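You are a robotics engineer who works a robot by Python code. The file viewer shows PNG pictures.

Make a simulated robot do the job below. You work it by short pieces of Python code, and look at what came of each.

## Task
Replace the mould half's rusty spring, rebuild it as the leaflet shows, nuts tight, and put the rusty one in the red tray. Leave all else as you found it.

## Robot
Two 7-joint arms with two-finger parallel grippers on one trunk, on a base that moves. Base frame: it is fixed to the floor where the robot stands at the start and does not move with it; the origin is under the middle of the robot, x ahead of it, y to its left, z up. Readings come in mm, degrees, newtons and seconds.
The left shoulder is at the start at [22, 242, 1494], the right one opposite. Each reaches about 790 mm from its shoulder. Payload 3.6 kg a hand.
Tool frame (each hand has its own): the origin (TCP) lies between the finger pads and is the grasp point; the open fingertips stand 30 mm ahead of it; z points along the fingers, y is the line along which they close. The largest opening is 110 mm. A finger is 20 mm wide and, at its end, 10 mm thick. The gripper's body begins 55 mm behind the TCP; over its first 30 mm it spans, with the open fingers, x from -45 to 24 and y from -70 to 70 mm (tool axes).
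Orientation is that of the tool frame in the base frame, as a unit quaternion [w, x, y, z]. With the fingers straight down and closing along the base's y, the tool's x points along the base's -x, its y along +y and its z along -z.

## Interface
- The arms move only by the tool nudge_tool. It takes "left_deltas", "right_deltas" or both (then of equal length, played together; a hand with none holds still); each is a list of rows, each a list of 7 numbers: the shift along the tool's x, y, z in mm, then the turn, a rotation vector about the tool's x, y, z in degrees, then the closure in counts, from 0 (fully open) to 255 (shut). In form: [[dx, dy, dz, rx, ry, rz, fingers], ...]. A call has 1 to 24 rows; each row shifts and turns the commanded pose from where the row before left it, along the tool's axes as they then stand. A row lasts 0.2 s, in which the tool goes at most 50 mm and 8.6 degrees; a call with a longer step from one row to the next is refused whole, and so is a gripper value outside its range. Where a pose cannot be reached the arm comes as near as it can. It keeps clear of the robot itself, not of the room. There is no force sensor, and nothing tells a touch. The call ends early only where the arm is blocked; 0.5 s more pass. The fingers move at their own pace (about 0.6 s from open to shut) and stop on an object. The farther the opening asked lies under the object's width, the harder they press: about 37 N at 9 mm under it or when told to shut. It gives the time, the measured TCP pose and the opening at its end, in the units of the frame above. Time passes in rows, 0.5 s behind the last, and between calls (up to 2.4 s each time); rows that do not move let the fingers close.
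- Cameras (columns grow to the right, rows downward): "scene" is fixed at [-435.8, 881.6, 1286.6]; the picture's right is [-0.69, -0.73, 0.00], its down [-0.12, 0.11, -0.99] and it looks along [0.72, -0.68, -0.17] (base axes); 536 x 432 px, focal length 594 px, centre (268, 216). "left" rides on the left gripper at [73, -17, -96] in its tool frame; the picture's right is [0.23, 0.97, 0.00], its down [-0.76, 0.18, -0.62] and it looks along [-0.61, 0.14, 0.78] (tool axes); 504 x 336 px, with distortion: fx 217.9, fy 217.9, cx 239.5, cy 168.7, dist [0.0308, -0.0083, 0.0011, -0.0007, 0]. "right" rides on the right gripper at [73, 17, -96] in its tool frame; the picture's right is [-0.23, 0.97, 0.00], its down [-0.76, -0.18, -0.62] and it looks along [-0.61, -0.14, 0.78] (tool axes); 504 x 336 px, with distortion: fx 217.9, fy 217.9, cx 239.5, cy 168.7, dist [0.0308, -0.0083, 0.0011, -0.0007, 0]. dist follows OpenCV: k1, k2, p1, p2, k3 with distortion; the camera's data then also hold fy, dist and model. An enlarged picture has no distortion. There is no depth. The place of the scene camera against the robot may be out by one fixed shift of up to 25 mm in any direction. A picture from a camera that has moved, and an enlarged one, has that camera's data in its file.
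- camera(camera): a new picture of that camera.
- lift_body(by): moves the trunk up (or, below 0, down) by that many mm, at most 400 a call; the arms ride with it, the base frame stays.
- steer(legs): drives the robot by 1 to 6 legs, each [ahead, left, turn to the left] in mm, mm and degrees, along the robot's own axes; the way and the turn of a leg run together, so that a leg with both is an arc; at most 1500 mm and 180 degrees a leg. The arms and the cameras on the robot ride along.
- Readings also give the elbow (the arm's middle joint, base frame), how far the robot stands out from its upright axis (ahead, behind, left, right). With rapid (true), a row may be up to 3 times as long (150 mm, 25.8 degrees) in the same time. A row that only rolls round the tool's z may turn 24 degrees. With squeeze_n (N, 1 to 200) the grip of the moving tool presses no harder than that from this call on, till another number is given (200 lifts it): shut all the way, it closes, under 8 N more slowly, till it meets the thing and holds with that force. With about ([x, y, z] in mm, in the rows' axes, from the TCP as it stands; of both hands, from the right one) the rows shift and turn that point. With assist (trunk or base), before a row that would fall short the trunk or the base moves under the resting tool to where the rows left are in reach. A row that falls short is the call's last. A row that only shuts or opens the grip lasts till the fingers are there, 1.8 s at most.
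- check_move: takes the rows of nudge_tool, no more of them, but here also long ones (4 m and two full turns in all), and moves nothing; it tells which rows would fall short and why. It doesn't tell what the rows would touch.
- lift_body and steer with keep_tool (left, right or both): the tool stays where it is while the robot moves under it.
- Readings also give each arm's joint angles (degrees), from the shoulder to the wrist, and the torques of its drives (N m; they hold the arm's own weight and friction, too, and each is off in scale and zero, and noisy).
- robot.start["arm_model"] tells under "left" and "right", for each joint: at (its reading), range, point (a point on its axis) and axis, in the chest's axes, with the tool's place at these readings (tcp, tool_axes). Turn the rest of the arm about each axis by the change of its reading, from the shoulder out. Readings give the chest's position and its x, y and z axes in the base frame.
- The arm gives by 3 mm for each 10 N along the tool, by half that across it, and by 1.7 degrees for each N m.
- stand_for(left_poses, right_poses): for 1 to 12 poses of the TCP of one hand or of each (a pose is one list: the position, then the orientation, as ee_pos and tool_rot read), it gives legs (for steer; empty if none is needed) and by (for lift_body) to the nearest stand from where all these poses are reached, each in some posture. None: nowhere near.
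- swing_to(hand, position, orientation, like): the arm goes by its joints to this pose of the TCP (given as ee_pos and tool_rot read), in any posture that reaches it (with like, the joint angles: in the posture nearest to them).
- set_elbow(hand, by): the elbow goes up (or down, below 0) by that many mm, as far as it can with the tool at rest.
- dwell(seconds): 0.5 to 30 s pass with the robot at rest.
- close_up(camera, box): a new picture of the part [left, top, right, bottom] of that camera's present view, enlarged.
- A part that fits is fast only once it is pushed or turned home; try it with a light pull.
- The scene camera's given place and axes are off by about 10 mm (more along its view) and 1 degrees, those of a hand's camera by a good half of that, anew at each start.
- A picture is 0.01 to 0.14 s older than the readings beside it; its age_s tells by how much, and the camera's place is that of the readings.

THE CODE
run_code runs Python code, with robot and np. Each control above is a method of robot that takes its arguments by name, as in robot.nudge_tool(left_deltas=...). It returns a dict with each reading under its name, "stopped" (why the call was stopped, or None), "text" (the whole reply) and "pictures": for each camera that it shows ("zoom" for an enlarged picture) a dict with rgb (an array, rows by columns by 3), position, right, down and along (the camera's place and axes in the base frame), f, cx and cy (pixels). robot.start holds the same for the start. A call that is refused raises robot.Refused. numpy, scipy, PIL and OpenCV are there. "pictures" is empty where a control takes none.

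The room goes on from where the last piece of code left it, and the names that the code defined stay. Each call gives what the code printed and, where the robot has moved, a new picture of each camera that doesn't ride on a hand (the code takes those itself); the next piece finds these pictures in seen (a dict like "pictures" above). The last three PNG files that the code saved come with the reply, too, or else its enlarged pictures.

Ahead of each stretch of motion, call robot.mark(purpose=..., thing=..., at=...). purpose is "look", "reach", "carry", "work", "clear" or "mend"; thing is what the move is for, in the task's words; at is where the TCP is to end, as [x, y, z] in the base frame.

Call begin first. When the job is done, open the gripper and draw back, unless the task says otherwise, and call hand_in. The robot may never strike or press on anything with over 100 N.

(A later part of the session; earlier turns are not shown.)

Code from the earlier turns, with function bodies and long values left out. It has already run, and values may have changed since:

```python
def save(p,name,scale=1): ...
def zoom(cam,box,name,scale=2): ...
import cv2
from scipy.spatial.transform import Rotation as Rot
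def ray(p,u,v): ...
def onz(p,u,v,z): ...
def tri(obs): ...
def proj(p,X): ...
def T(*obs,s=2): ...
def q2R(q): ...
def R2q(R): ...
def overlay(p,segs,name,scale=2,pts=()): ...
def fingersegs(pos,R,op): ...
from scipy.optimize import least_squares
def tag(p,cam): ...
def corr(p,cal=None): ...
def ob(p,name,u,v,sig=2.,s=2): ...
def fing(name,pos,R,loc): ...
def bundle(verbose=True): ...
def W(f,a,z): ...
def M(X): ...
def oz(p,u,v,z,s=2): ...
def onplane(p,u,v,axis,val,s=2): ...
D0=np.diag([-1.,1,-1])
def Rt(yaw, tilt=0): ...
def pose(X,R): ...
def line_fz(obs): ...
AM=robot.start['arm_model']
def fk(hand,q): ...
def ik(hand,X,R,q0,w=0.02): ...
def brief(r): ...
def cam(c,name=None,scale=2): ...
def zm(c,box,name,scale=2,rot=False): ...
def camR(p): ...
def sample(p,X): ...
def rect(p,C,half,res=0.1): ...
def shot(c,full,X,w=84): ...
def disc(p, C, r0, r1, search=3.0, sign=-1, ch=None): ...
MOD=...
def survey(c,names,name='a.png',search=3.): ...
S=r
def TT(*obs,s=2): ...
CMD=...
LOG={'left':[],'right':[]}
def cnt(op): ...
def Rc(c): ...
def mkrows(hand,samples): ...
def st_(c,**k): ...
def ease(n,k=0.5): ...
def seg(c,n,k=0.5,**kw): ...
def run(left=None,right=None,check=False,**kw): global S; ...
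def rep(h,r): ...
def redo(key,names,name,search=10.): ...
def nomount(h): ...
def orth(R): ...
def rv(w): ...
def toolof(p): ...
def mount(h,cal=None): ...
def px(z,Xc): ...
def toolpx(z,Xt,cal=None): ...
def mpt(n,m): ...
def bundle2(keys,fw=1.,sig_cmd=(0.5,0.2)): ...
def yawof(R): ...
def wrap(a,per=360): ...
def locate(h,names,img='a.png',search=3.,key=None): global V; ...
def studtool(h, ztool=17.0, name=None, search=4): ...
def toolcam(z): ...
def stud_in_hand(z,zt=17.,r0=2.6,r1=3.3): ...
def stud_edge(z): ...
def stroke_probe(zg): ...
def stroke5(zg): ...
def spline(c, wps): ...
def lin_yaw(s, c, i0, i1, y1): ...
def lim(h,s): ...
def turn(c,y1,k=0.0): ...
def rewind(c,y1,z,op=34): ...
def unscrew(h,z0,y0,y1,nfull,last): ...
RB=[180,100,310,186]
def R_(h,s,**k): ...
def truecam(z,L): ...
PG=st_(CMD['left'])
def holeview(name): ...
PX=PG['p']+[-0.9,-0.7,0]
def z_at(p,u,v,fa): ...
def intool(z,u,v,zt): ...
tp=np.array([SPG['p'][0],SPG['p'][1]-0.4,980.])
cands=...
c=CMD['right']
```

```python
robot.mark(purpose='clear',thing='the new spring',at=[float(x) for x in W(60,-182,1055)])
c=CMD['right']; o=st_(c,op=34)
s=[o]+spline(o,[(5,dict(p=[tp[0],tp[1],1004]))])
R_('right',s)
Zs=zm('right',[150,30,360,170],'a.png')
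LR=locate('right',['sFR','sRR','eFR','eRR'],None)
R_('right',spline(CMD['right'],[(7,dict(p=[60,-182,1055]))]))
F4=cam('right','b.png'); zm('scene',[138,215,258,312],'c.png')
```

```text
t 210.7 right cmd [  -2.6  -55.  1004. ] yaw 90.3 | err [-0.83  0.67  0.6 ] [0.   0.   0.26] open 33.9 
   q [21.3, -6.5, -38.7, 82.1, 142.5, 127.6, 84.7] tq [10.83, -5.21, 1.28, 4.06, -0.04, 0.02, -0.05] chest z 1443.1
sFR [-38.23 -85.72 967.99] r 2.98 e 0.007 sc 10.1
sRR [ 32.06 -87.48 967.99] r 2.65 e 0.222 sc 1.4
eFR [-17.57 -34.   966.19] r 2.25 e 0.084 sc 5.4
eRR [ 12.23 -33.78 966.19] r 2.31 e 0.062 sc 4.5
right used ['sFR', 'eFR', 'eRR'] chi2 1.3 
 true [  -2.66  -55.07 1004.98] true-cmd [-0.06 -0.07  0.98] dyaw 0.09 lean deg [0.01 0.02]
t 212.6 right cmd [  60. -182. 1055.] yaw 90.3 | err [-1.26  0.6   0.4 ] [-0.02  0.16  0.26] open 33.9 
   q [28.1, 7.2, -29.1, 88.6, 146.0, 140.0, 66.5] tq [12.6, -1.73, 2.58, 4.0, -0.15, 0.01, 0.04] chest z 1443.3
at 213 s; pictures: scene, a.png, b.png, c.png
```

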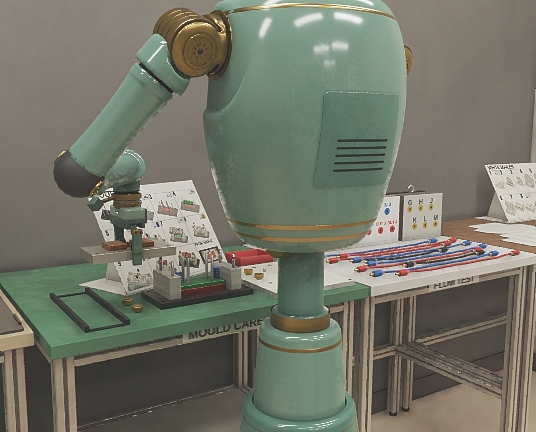

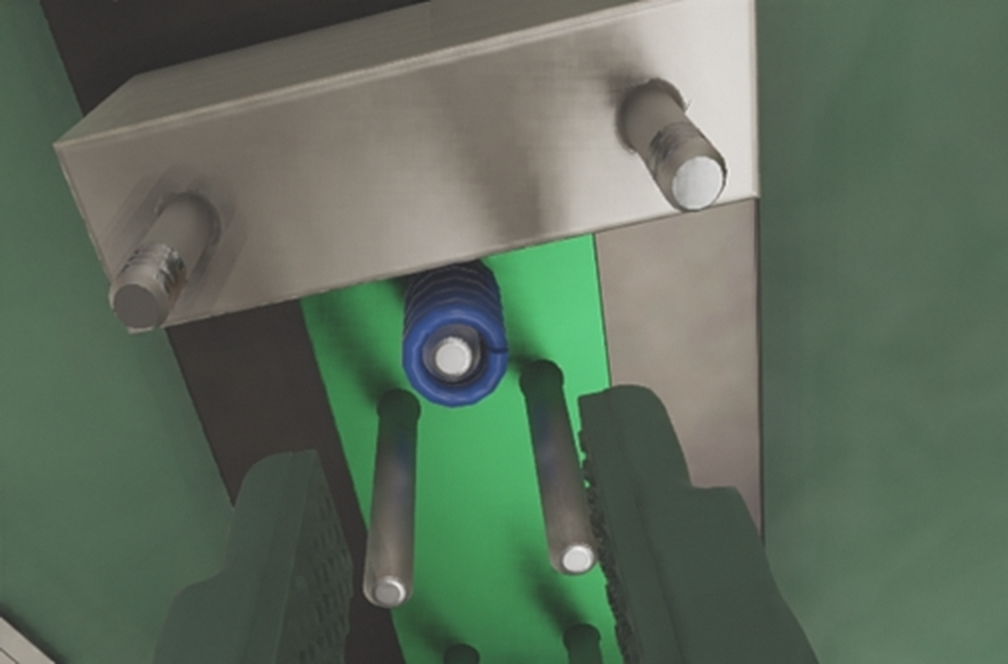

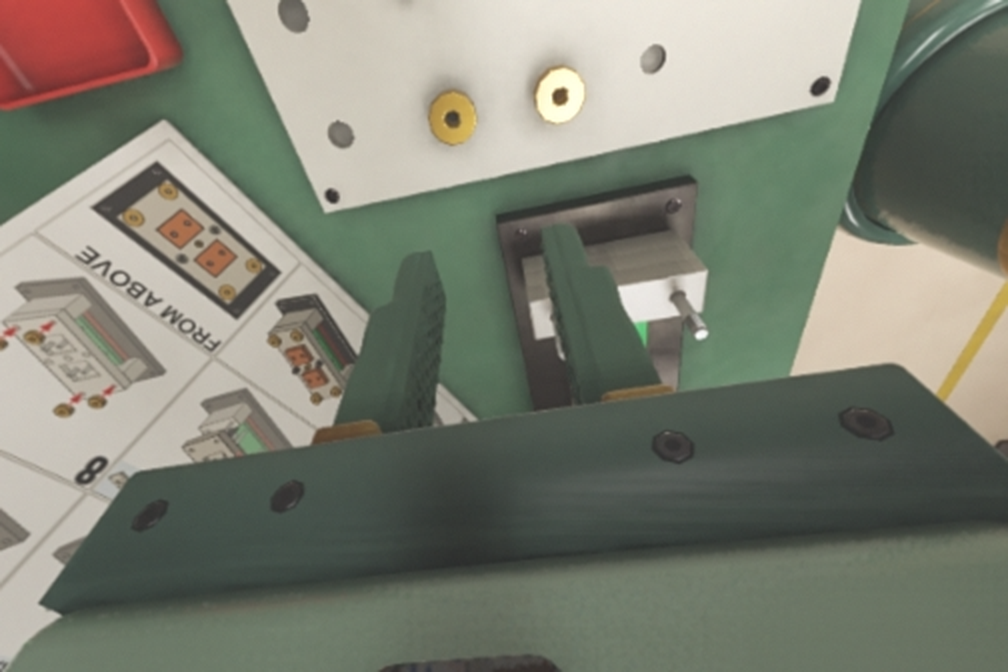

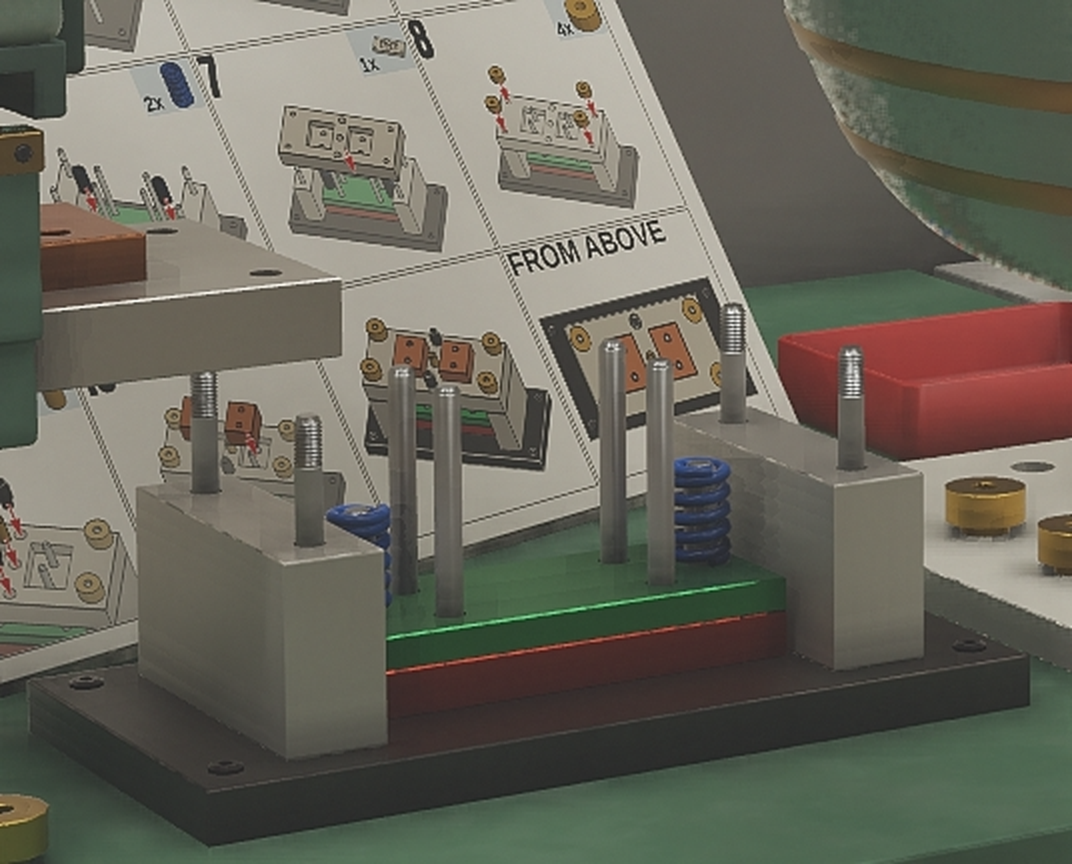

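```python
RZ0=zm('right',[290,115,390,200],None)
robot.mark(purpose='carry',thing='the top plate, back onto its studs',at=[float(x) for x in W(*PG['p'])])
PB=PX+[0.3,0.5,0]
R_('left',spline(CMD['left'],[(9,dict(p=PB+[0,10,53])),(12,dict(p=PB+[0,0,41]))]))
RZ1=zm('right',[290,115,390,200],'a.png'); s1=zm('scene',[148,240,198,280],'b.png'); s2=zm('scene',[200,235,250,275],'c.png')
```

```text
t 215.5 left cmd [ -3.17  -0.74 992.  ] yaw -89.6 | err [ 0.89 -0.96 -0.1 ] [-0.09  0.07 -0.09] open 103.6 
   q [30.5, 10.2, -55.8, 86.1, 69.2, -117.2, 2.8] tq [18.65, -5.28, 6.75, 10.63, 0.11, -0.14, 0.01] chest z 1442.7
at 216 s; pictures: scene, a.png, b.png, c.png
```

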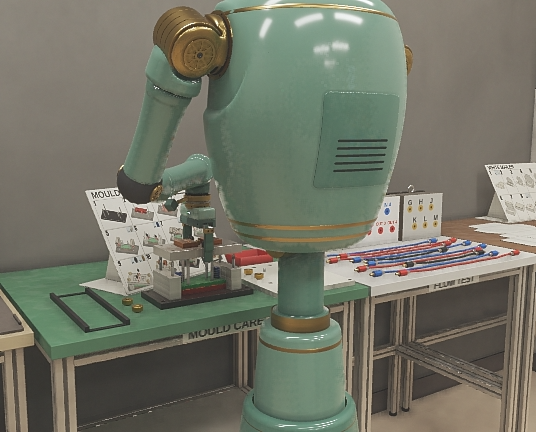

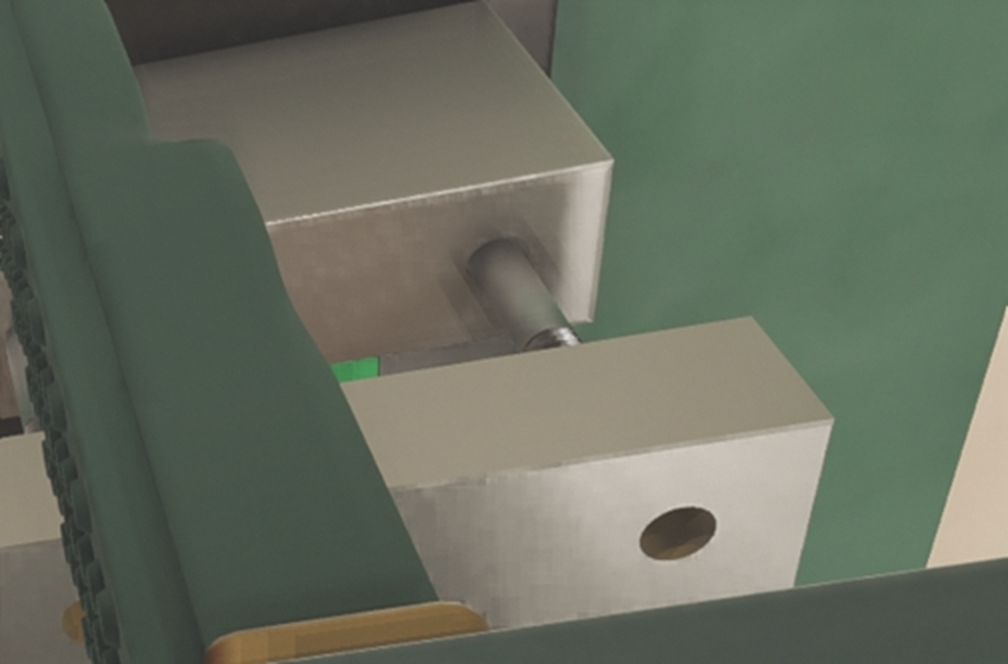

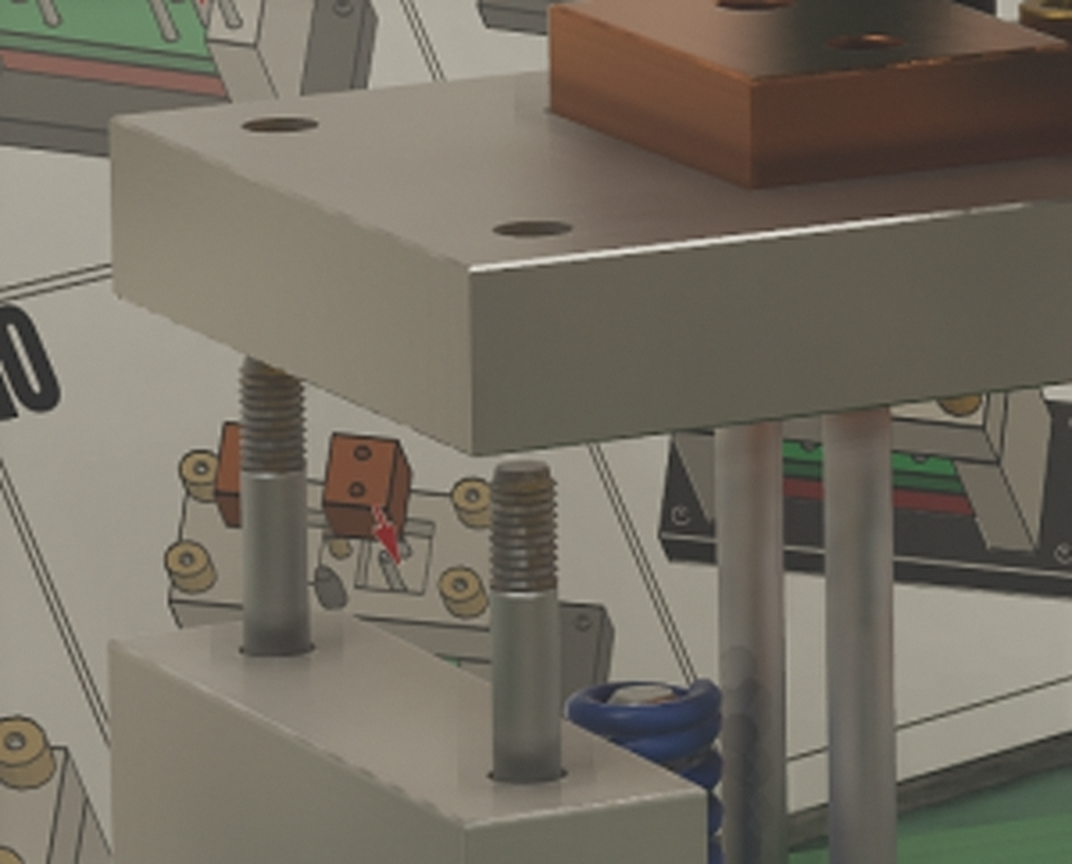

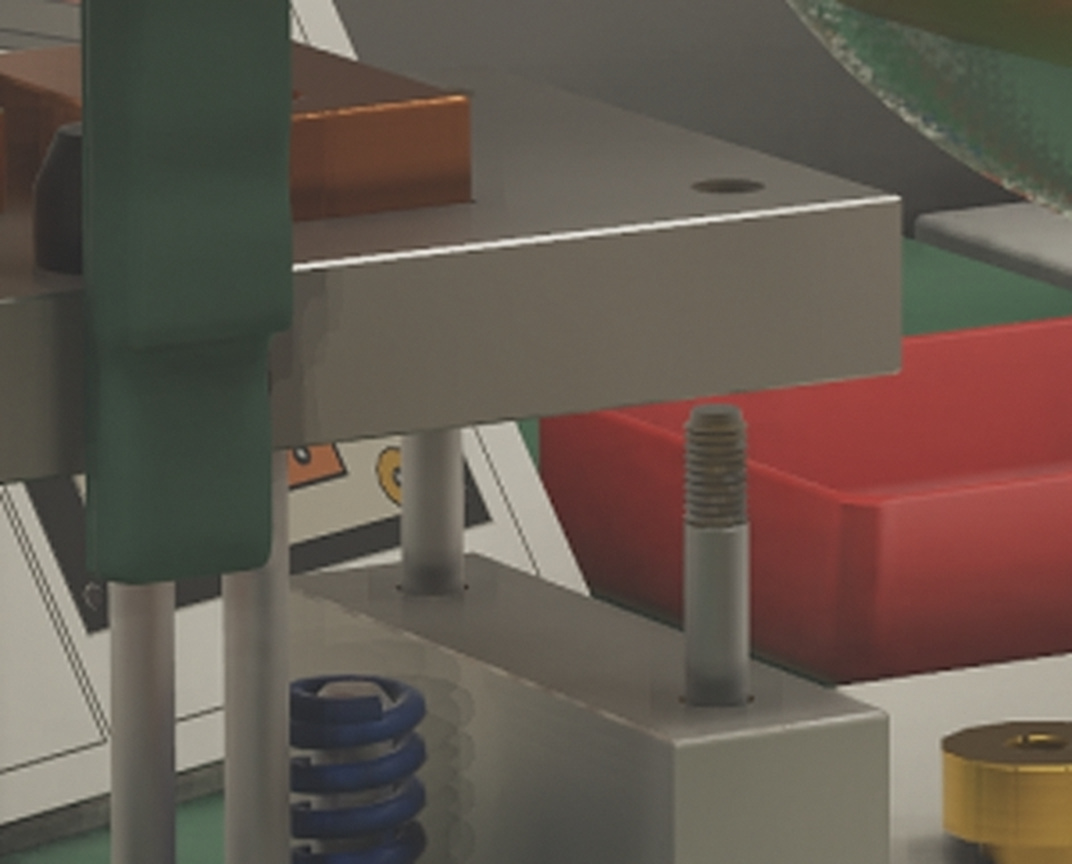

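```python
save(RZ0,'a.png',2)
tip=disc(RZ0,W(*MOD['sFR']),2.6,3.3,4); print('tip',M(tip[0]),tip[1:],MOD['sFR'])
print('corner before/after: poses',RZ0['position'],RZ1['position'])
RZ1b=dict(RZ1); 
for k in('position','right','down','along'): RZ1b[k]=RZ0[k]
sh=cv2.phaseCorrelate(cv2.cvtColor(RZ0['rgb'],cv2.COLOR_RGB2GRAY)[:140,150:350].astype(np.float32),cv2.cvtColor(RZ1['rgb'],cv2.COLOR_RGB2GRAY)[:140,150:350].astype(np.float32)); print(sh)
for zz in(992.5,993.5,994.5,995.5):
    h_=disc(RZ1b,oz(RZ1b,678,533,zz),4.0,5.0,2,sign=1); d=M(h_[0])-M(tip[0]); print(zz,d,round(h_[1],2),'scene-left',round(0.452*d[0]+0.89*d[1],2),
      'corner',M(oz(RZ1b,833,420,zz))-M(oz(RZ1b,613,160,931)))
```

```text
tip [-37.48 -86.25 967.99] (np.float64(3.0323849397079865), 0.03832830465446868, np.float64(5.632916444062378)) (np.float64(-38.27458937272355), np.float64(-85.78776825701429), np.float64(967.9857102804348))
corner before/after: poses [ 754.8 -300.  1150.8] [ 754.7 -300.3 1150.6]
((-0.04781916552798293, 0.023211612373202684), 0.3981034251054128)
992.5 [-1.55  1.58 24.51] 4.59 scene-left 0.71 corner [-1.19  0.47 61.5 ]
993.5 [-0.99  0.53 25.51] 4.56 scene-left 0.02 corner [-0.54 -0.48 62.5 ]
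994.5 [-0.44 -0.52 26.51] 4.53 scene-left -0.67 corner [ 0.11 -1.43 63.5 ]
995.5 [ 0.11 -1.57 27.51] 4.5 scene-left -1.35 corner [ 0.76 -2.39 64.5 ]
at 216 s; pictures: a.png
```

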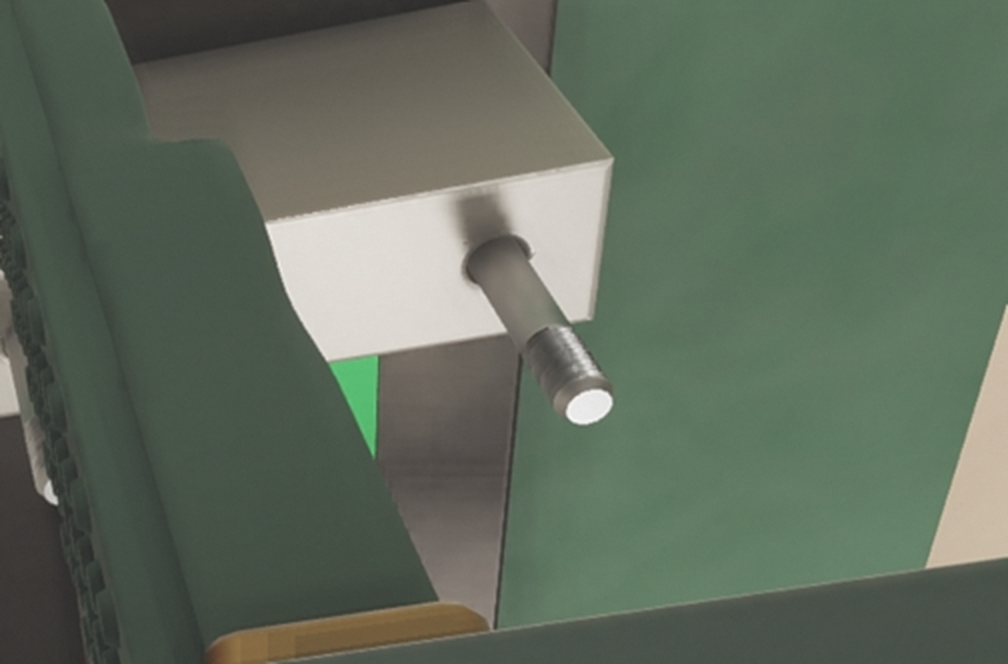

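```python
c=CMD['left']
R_('left',seg(c,2,p=c['p']+[-0.4,2.1,-4]))
def plate_check():
    global RZ1,s1,s2
    RZ1=zm('right',[290,115,390,200],'a.png'); s1=zm('scene',[148,240,198,280],'b.png'); s2=zm('scene',[200,235,250,275],'c.png')
    for k in('position','right','down','along'): RZ1[k]=RZ0[k]
    z0=CMD['left']['p'][2]+4.2
    for zz in(z0-1,z0,z0+1):
        h_=disc(RZ1,W(*MOD['sFR'][:2],zz),4.0,5.0,5,sign=1); d=M(h_[0])-M(tip[0]); print(zz,d,round(h_[1],2),'scene-left',round(0.452*d[0]+0.89*d[1],2))
plate_check()
```

```text
t 216.2 left cmd [ -3.57   1.36 988.  ] yaw -89.6 | err [-0.61 -0.57  0.2 ] [-0.09  0.07  0.07] open 103.6 
   q [30.2, 10.6, -55.9, 85.9, 68.5, -116.1, 2.0] tq [18.1, -5.26, 6.64, 10.84, 0.02, -0.04, -0.01] chest z 1442.7
991.1999999999999 [-0.73  0.94 23.21] 4.49 scene-left 0.5
992.1999999999999 [-0.19 -0.1  24.21] 4.46 scene-left -0.18
993.1999999999999 [ 0.36 -1.14 25.21] 4.44 scene-left -0.85
at 216 s; pictures: scene, a.png, b.png, c.png
```

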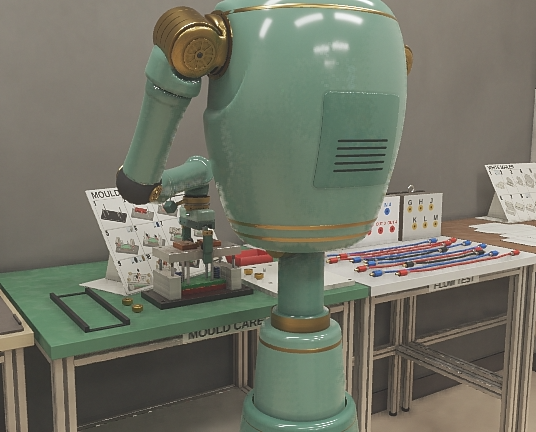

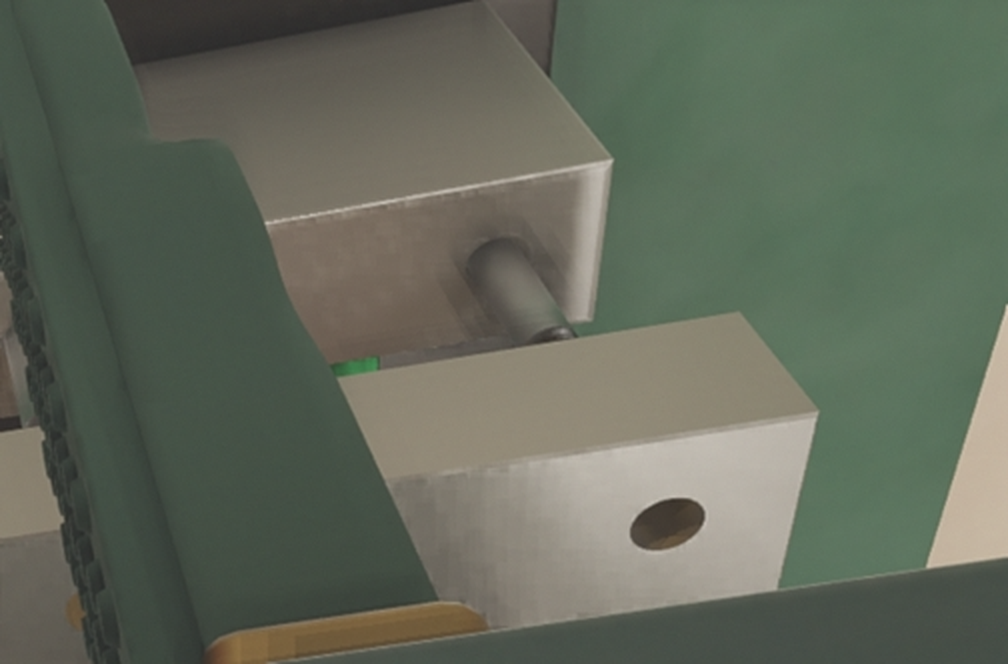

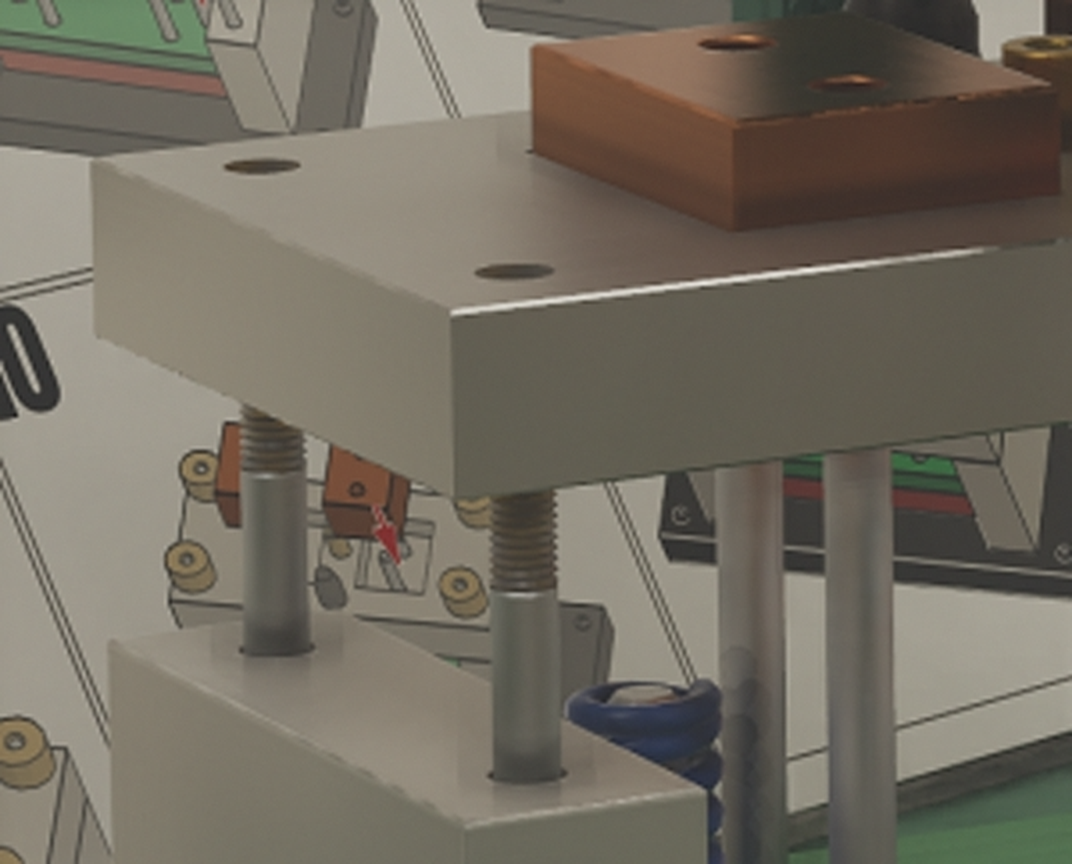

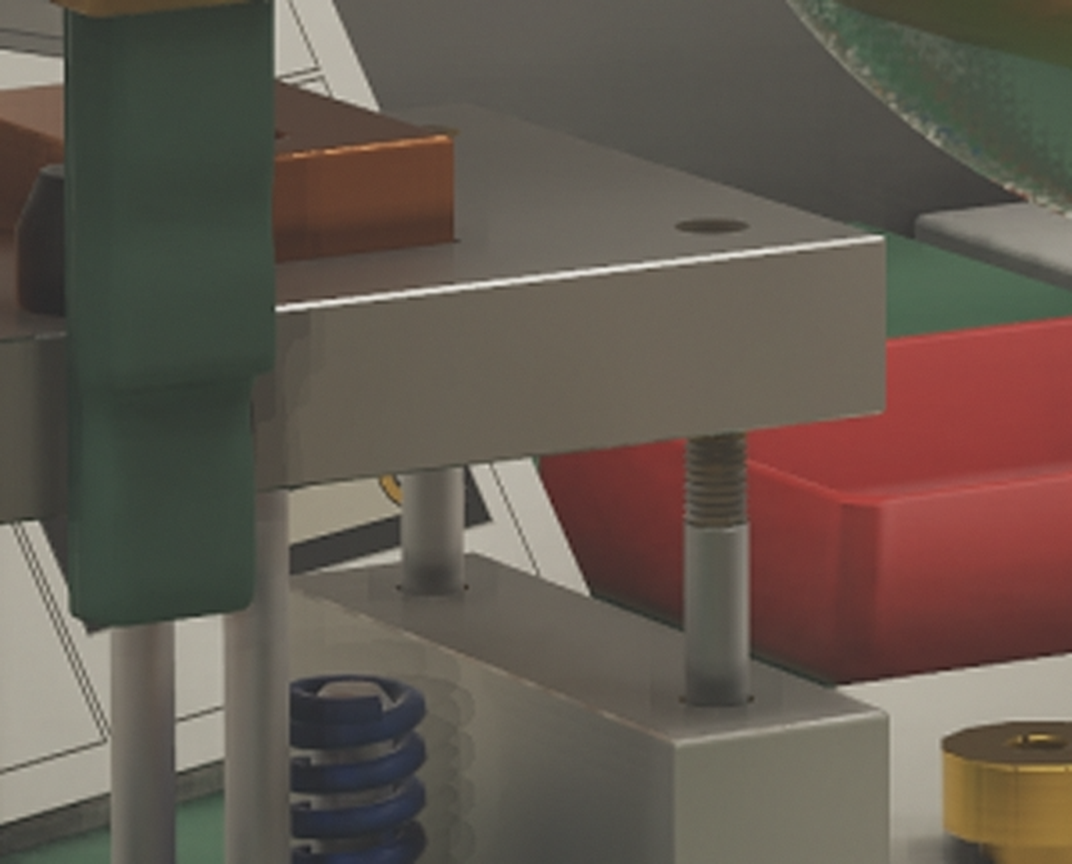

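```python
c=CMD['left']
a=st_(c,p=c['p']+[0.4,-0.6,-0.3])
R_('left',[a]+seg(a,4,k=0.3,p=a['p']+[0,0,-9]))
plate_check(); cam('left','a.png')
```

```text
t 217.5 left cmd [ -3.17   0.76 978.7 ] yaw -89.6 | err [-0.11 -0.41 -1.4 ] [0.07 0.09 0.07] open 103.6 
   q [30.1, 10.1, -56.4, 83.8, 66.9, -113.7, 0.3] tq [18.5, -5.61, 6.72, 10.82, 0.06, -0.13, 0.01] chest z 1442.7
981.9 [-0.13 -0.58 13.91] 4.48 scene-left -0.58
982.9 [ 0.38 -1.56 14.91] 4.45 scene-left -1.21
983.9 [ 0.89 -2.53 15.91] 4.43 scene-left -1.85
at 218 s; pictures: scene, b.png, c.png, a.png
```

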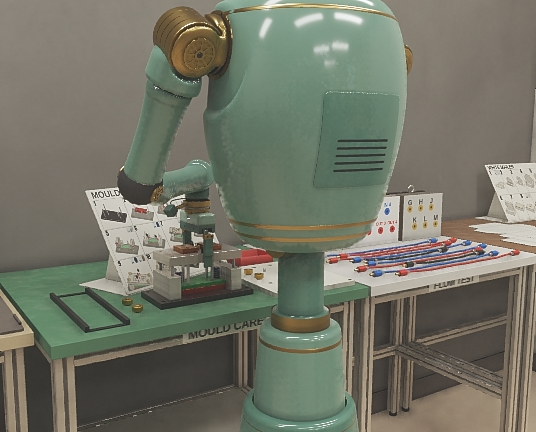

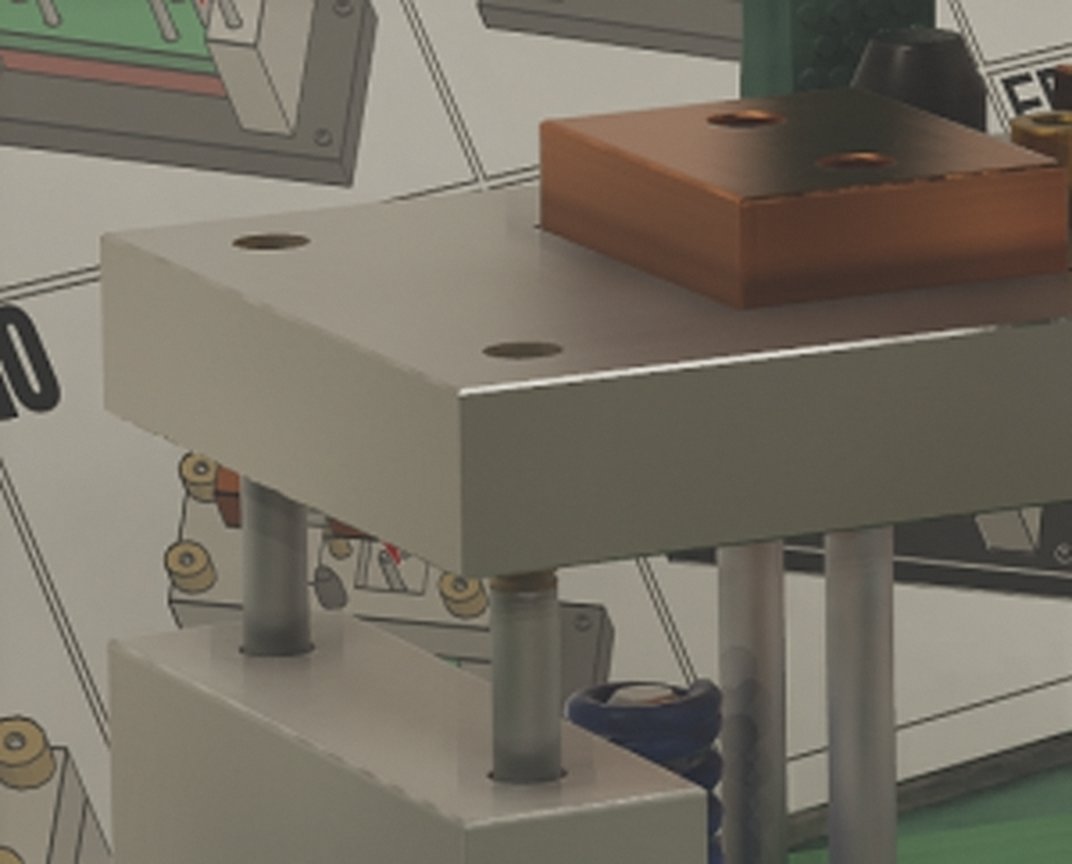

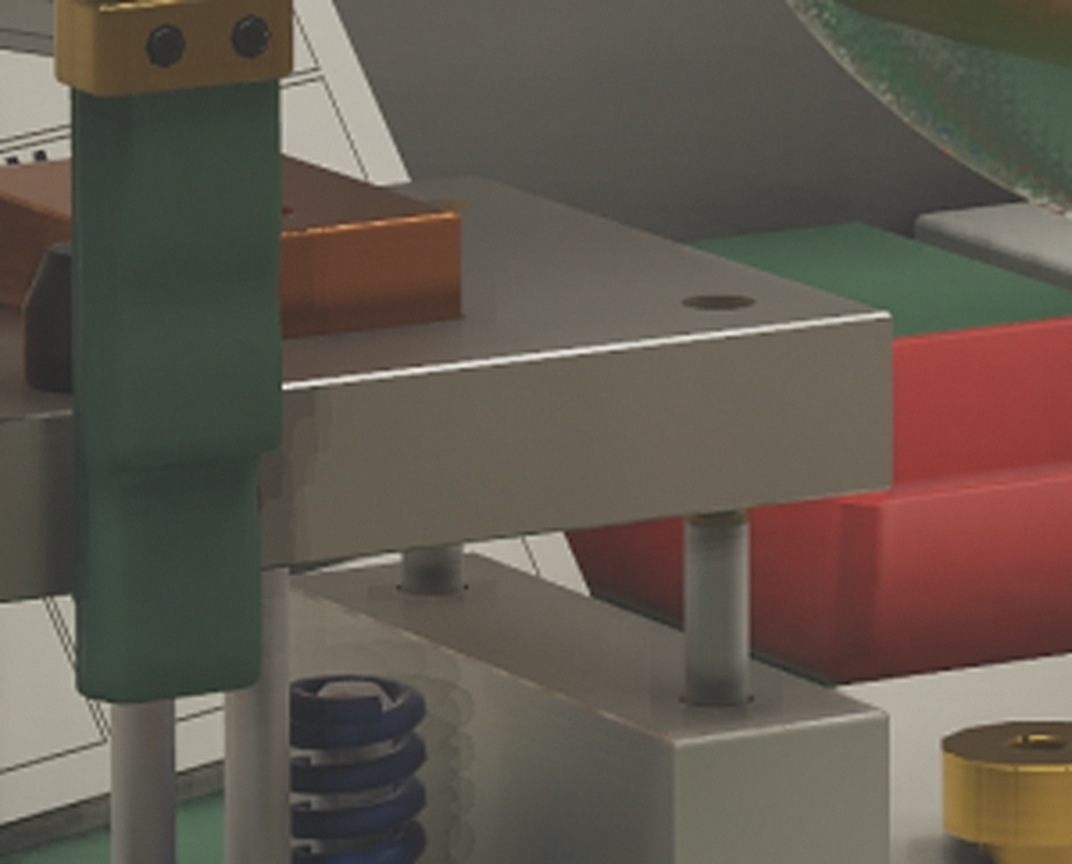

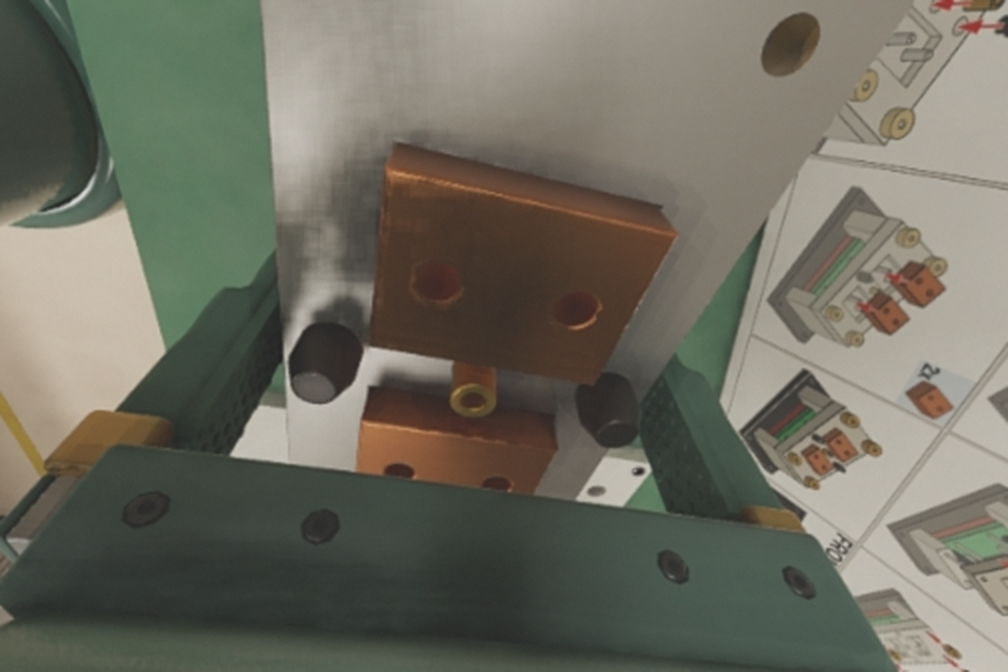

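```python
c=CMD['left']; Pa=cam('left')
r=R_('left',seg(c,4,k=0.3,p=c['p']+[0,0,-12]))
Pb=cam('left','a.png')
g=lambda p: cv2.cvtColor(p['rgb'],cv2.COLOR_RGB2GRAY).astype(np.float32)
d1=cv2.phaseCorrelate(g(Pa)[60:200,170:350],g(Pb)[60:200,170:350])[0]; d2=cv2.phaseCorrelate(g(Pa)[185:240,170:290],g(Pb)[185:240,170:290])[0]; print(d1,d2)
if max(map(abs,d1+d2))<0.6 and r['left_joint torques'][0]>16:
    R_('left',seg(CMD['left'],6,k=0.6,p=[c['p'][0],c['p'][1],949.3]))
cam('left','a.png'); s1=zm('scene',[148,245,198,285],'b.png'); s2=zm('scene',[200,240,250,280],'c.png')
```

```text
t 218.7 left cmd [ -3.17   0.76 966.7 ] yaw -89.6 | err [-1.24 -1.44  1.4 ] [ 0.65  0.06 -0.25] open 103.6 
   q [30.0, 9.6, -57.2, 81.6, 65.2, -111.7, -1.2] tq [15.77, -3.35, 5.7, 9.05, 0.11, 0.06, 0.01] chest z 1442.8
(0.20329861438794694, 0.6089776743158382) (0.22729128914180308, -0.17415760389503276)
at 219 s; pictures: scene, a.png, b.png, c.png
```

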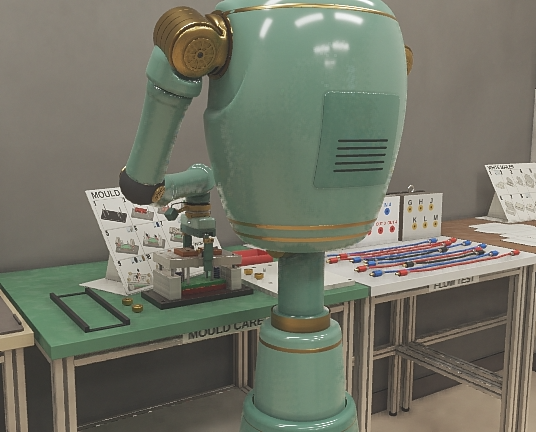

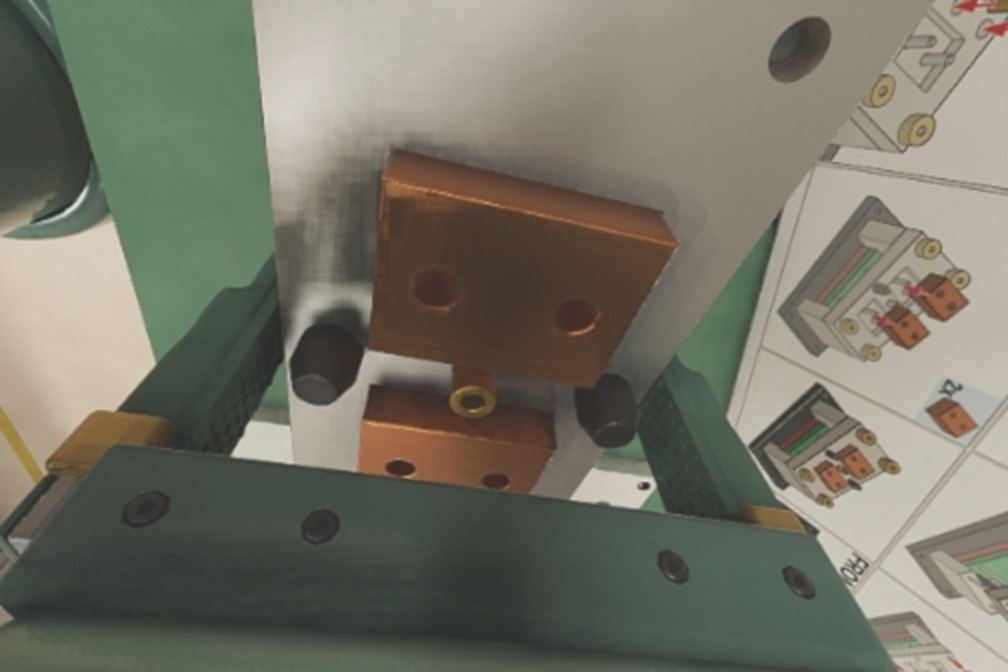

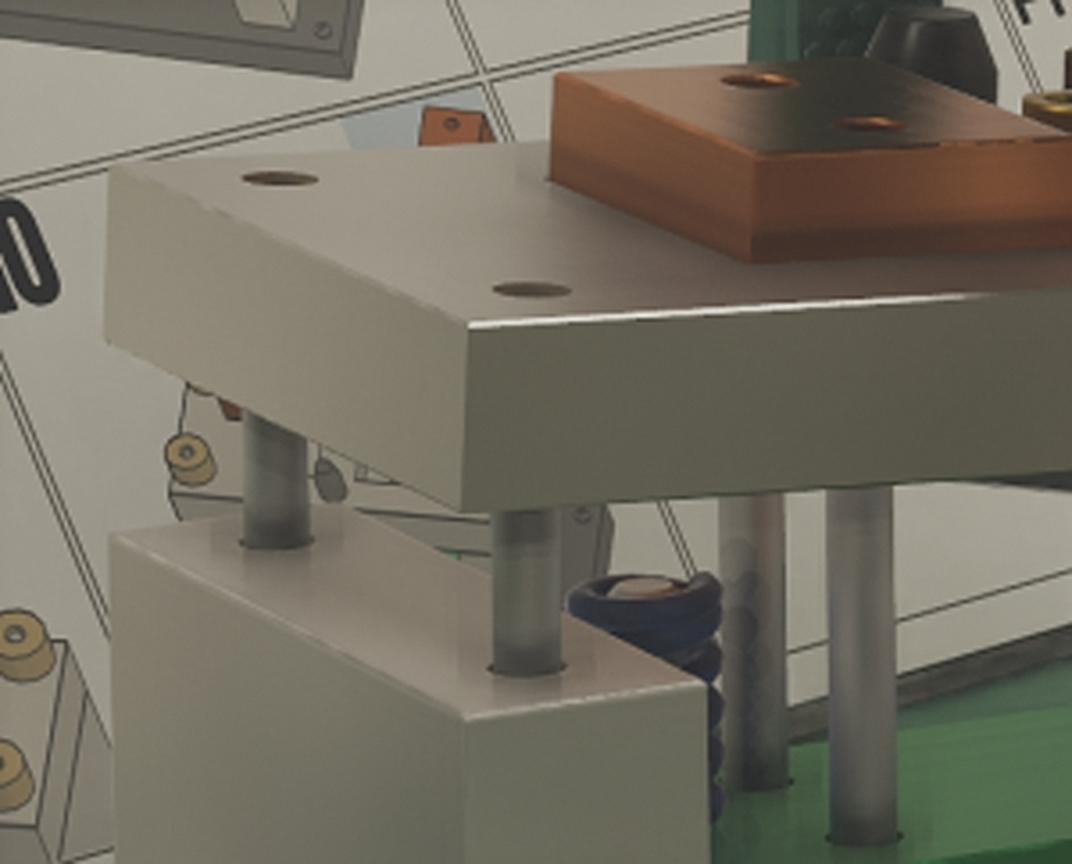

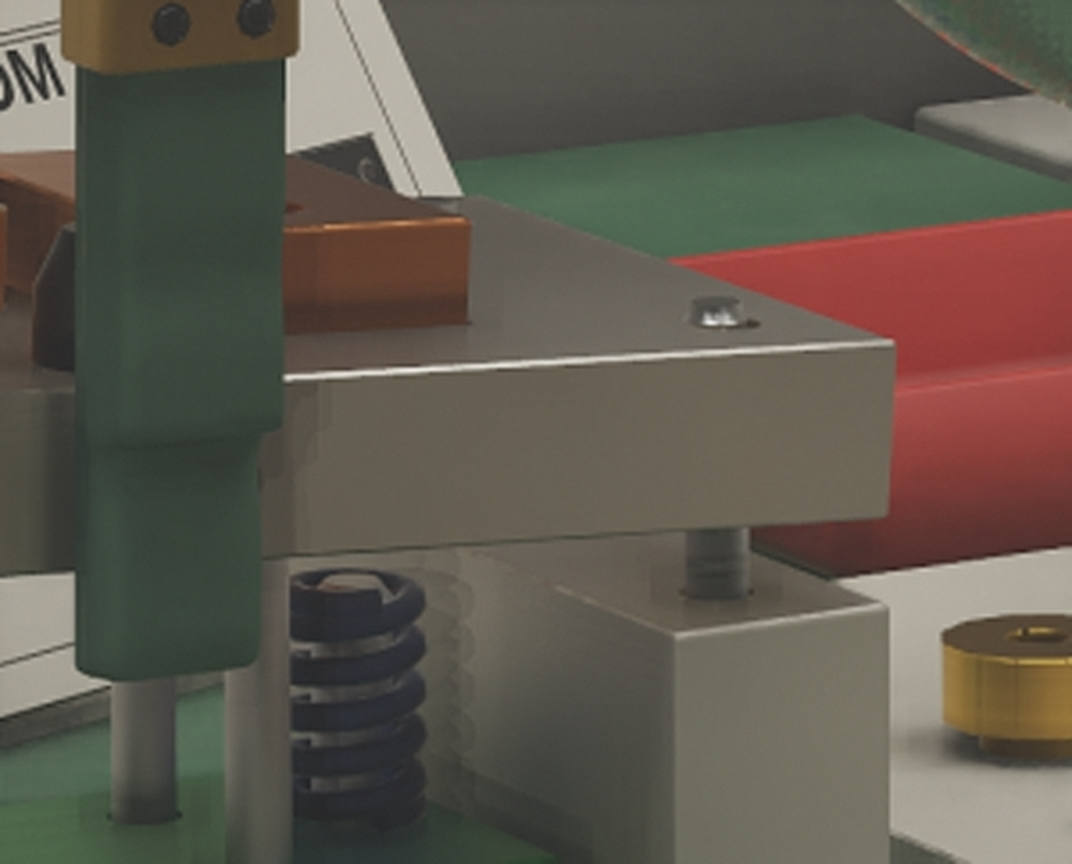

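```python
Hz2=zm('left',[365,0,425,45],'a.png'); q=toolcam(Hz2)
for zt in(-5,-7,-8,-9):
    r_=disc(q,W(-86,36.5,-zt),4.0,5.2,5,sign=1); print(zt,D0@M(r_[0]),np.round(r_[1:],3))
zm('left',[170,60,350,250],'b.png')
RZ2=zm('right',[290,115,390,200],'c.png')
def jac(h,r):
    p,R,pts=fk(h,r[h+'_joint angles']); m=AM[h]; Rj=np.eye(3); J=[]
    for i in range(7):
        a=np.array(m['axis'][i]); a/=np.linalg.norm(a); w=Rj@a; J.append(np.r_[np.cross(w,p-pts[i])/1000,w]); Rj=Rj@Rot.from_rotvec(a*np.radians(r[h+'_joint angles'][i]-m['at'][i])).as_matrix()
    return np.array(J)
J=jac('left',S); dt=np.array(S['left_joint torques'])-np.array(LOG['left'][-2][3]['left_joint torques'])
w=1/np.array([.5,.5,.3,.3,.06,.06,.05]); print(dt,-np.linalg.lstsq(J*w[:,None],dt*w,rcond=None)[0])
```

```text
-5 [85.39 37.23 -5.  ] [4.71 0.04 2.76]
-7 [85.3  35.99 -7.  ] [4.6  0.04 2.96]
-8 [85.26 35.37 -8.  ] [4.55 0.04 2.84]
-9 [85.21 34.76 -9.  ] [4.5  0.04 2.65]
[-2.73  2.26 -1.02 -1.77  0.05  0.19  0.  ] [ 1.66 -2.93  7.33  0.75  0.44  0.02]
at 219 s; pictures: a.png, b.png, c.png
```

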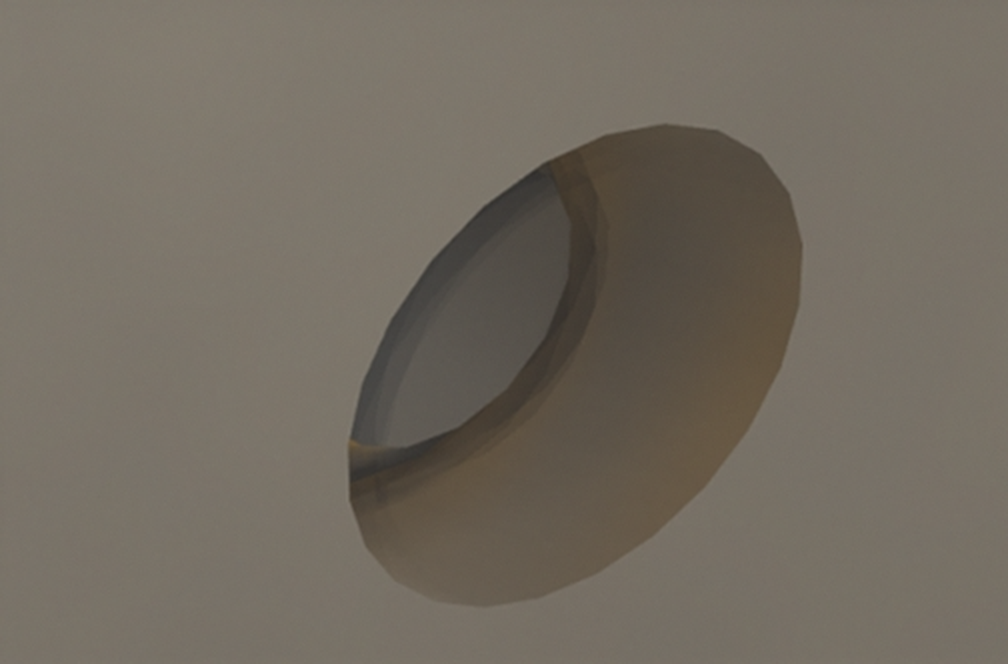

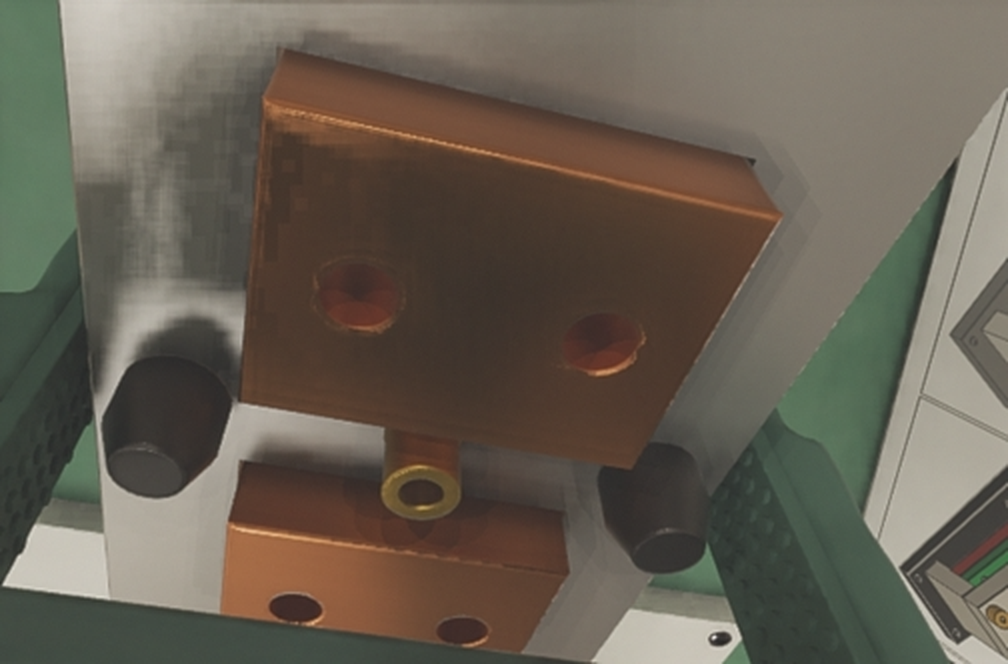

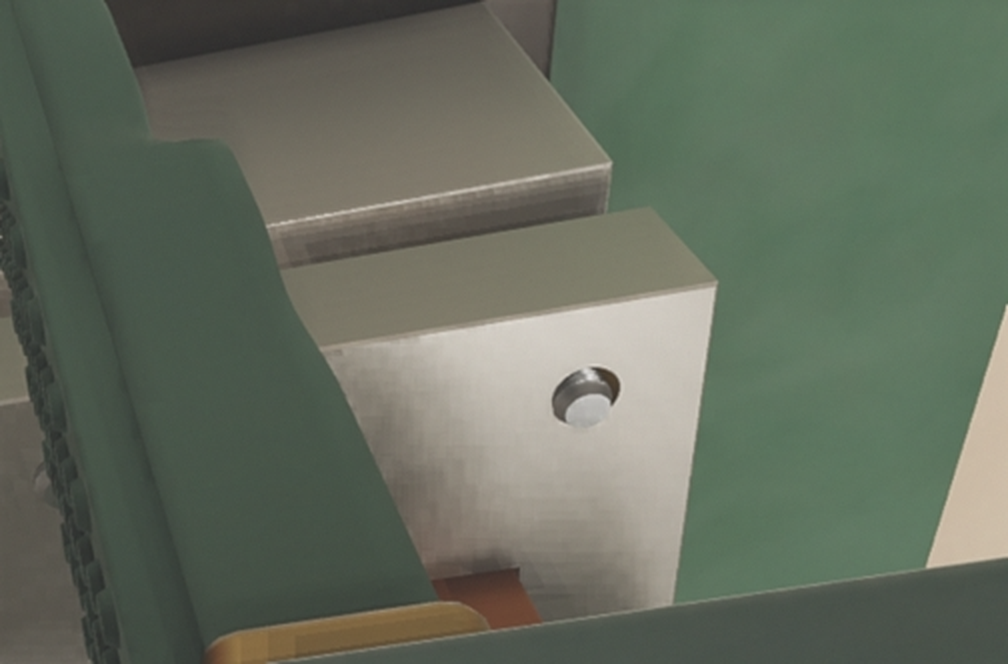

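```python
pts=[(568,205),(570,260),(555,315),(510,385),(455,432),(405,447)]
for zt in(1.3,1.8,2.3):
    P_=np.array([intool(Hz2,u,v,zt)[:2] for u,v in pts]); s=least_squares(lambda x:np.linalg.norm(P_-x,axis=1)-3.0,[85,35]); print(zt,s.x,s.fun)
print(D0@M(disc(toolcam(Hz2),W(-86,36.5,6.6),4.0,5.2,5,sign=1)[0]))
for k in('position','right','down','along'): RZ2[k]=RZ0[k]
for zz in(964.5,965.5,966.5):
    h_=disc(RZ2,W(*MOD['sFR'][:2],zz),4.2,4.8,3,sign=1); print(zz,M(h_[0])-M(tip[0]),h_[1:])
zm('scene',[154,252,184,276],'a.png')
```

```text
1.3 [86.17 36.96] [ 0.05 -0.02 -0.03 -0.01  0.06 -0.01]
1.8 [86.19 37.27] [ 0.06 -0.02 -0.03 -0.02  0.06 -0.01]
2.3 [86.21 37.58] [ 0.07 -0.02 -0.04 -0.02  0.06 -0.  ]
[85.32 36.24 -6.6 ]
964.5 [-0.88  0.93 -3.49] (np.float64(4.728435928952514), 0.12812364418344924, np.float64(4.993022173809207))
965.5 [-0.43  0.1  -2.49] (np.float64(4.718777924262132), 0.14854725833903792, np.float64(4.908105651843997))
966.5 [ 0.03 -0.77 -1.49] (np.float64(4.706076461241067), 0.15047292136842438, np.float64(4.852639388678888))
at 219 s; pictures: a.png
```

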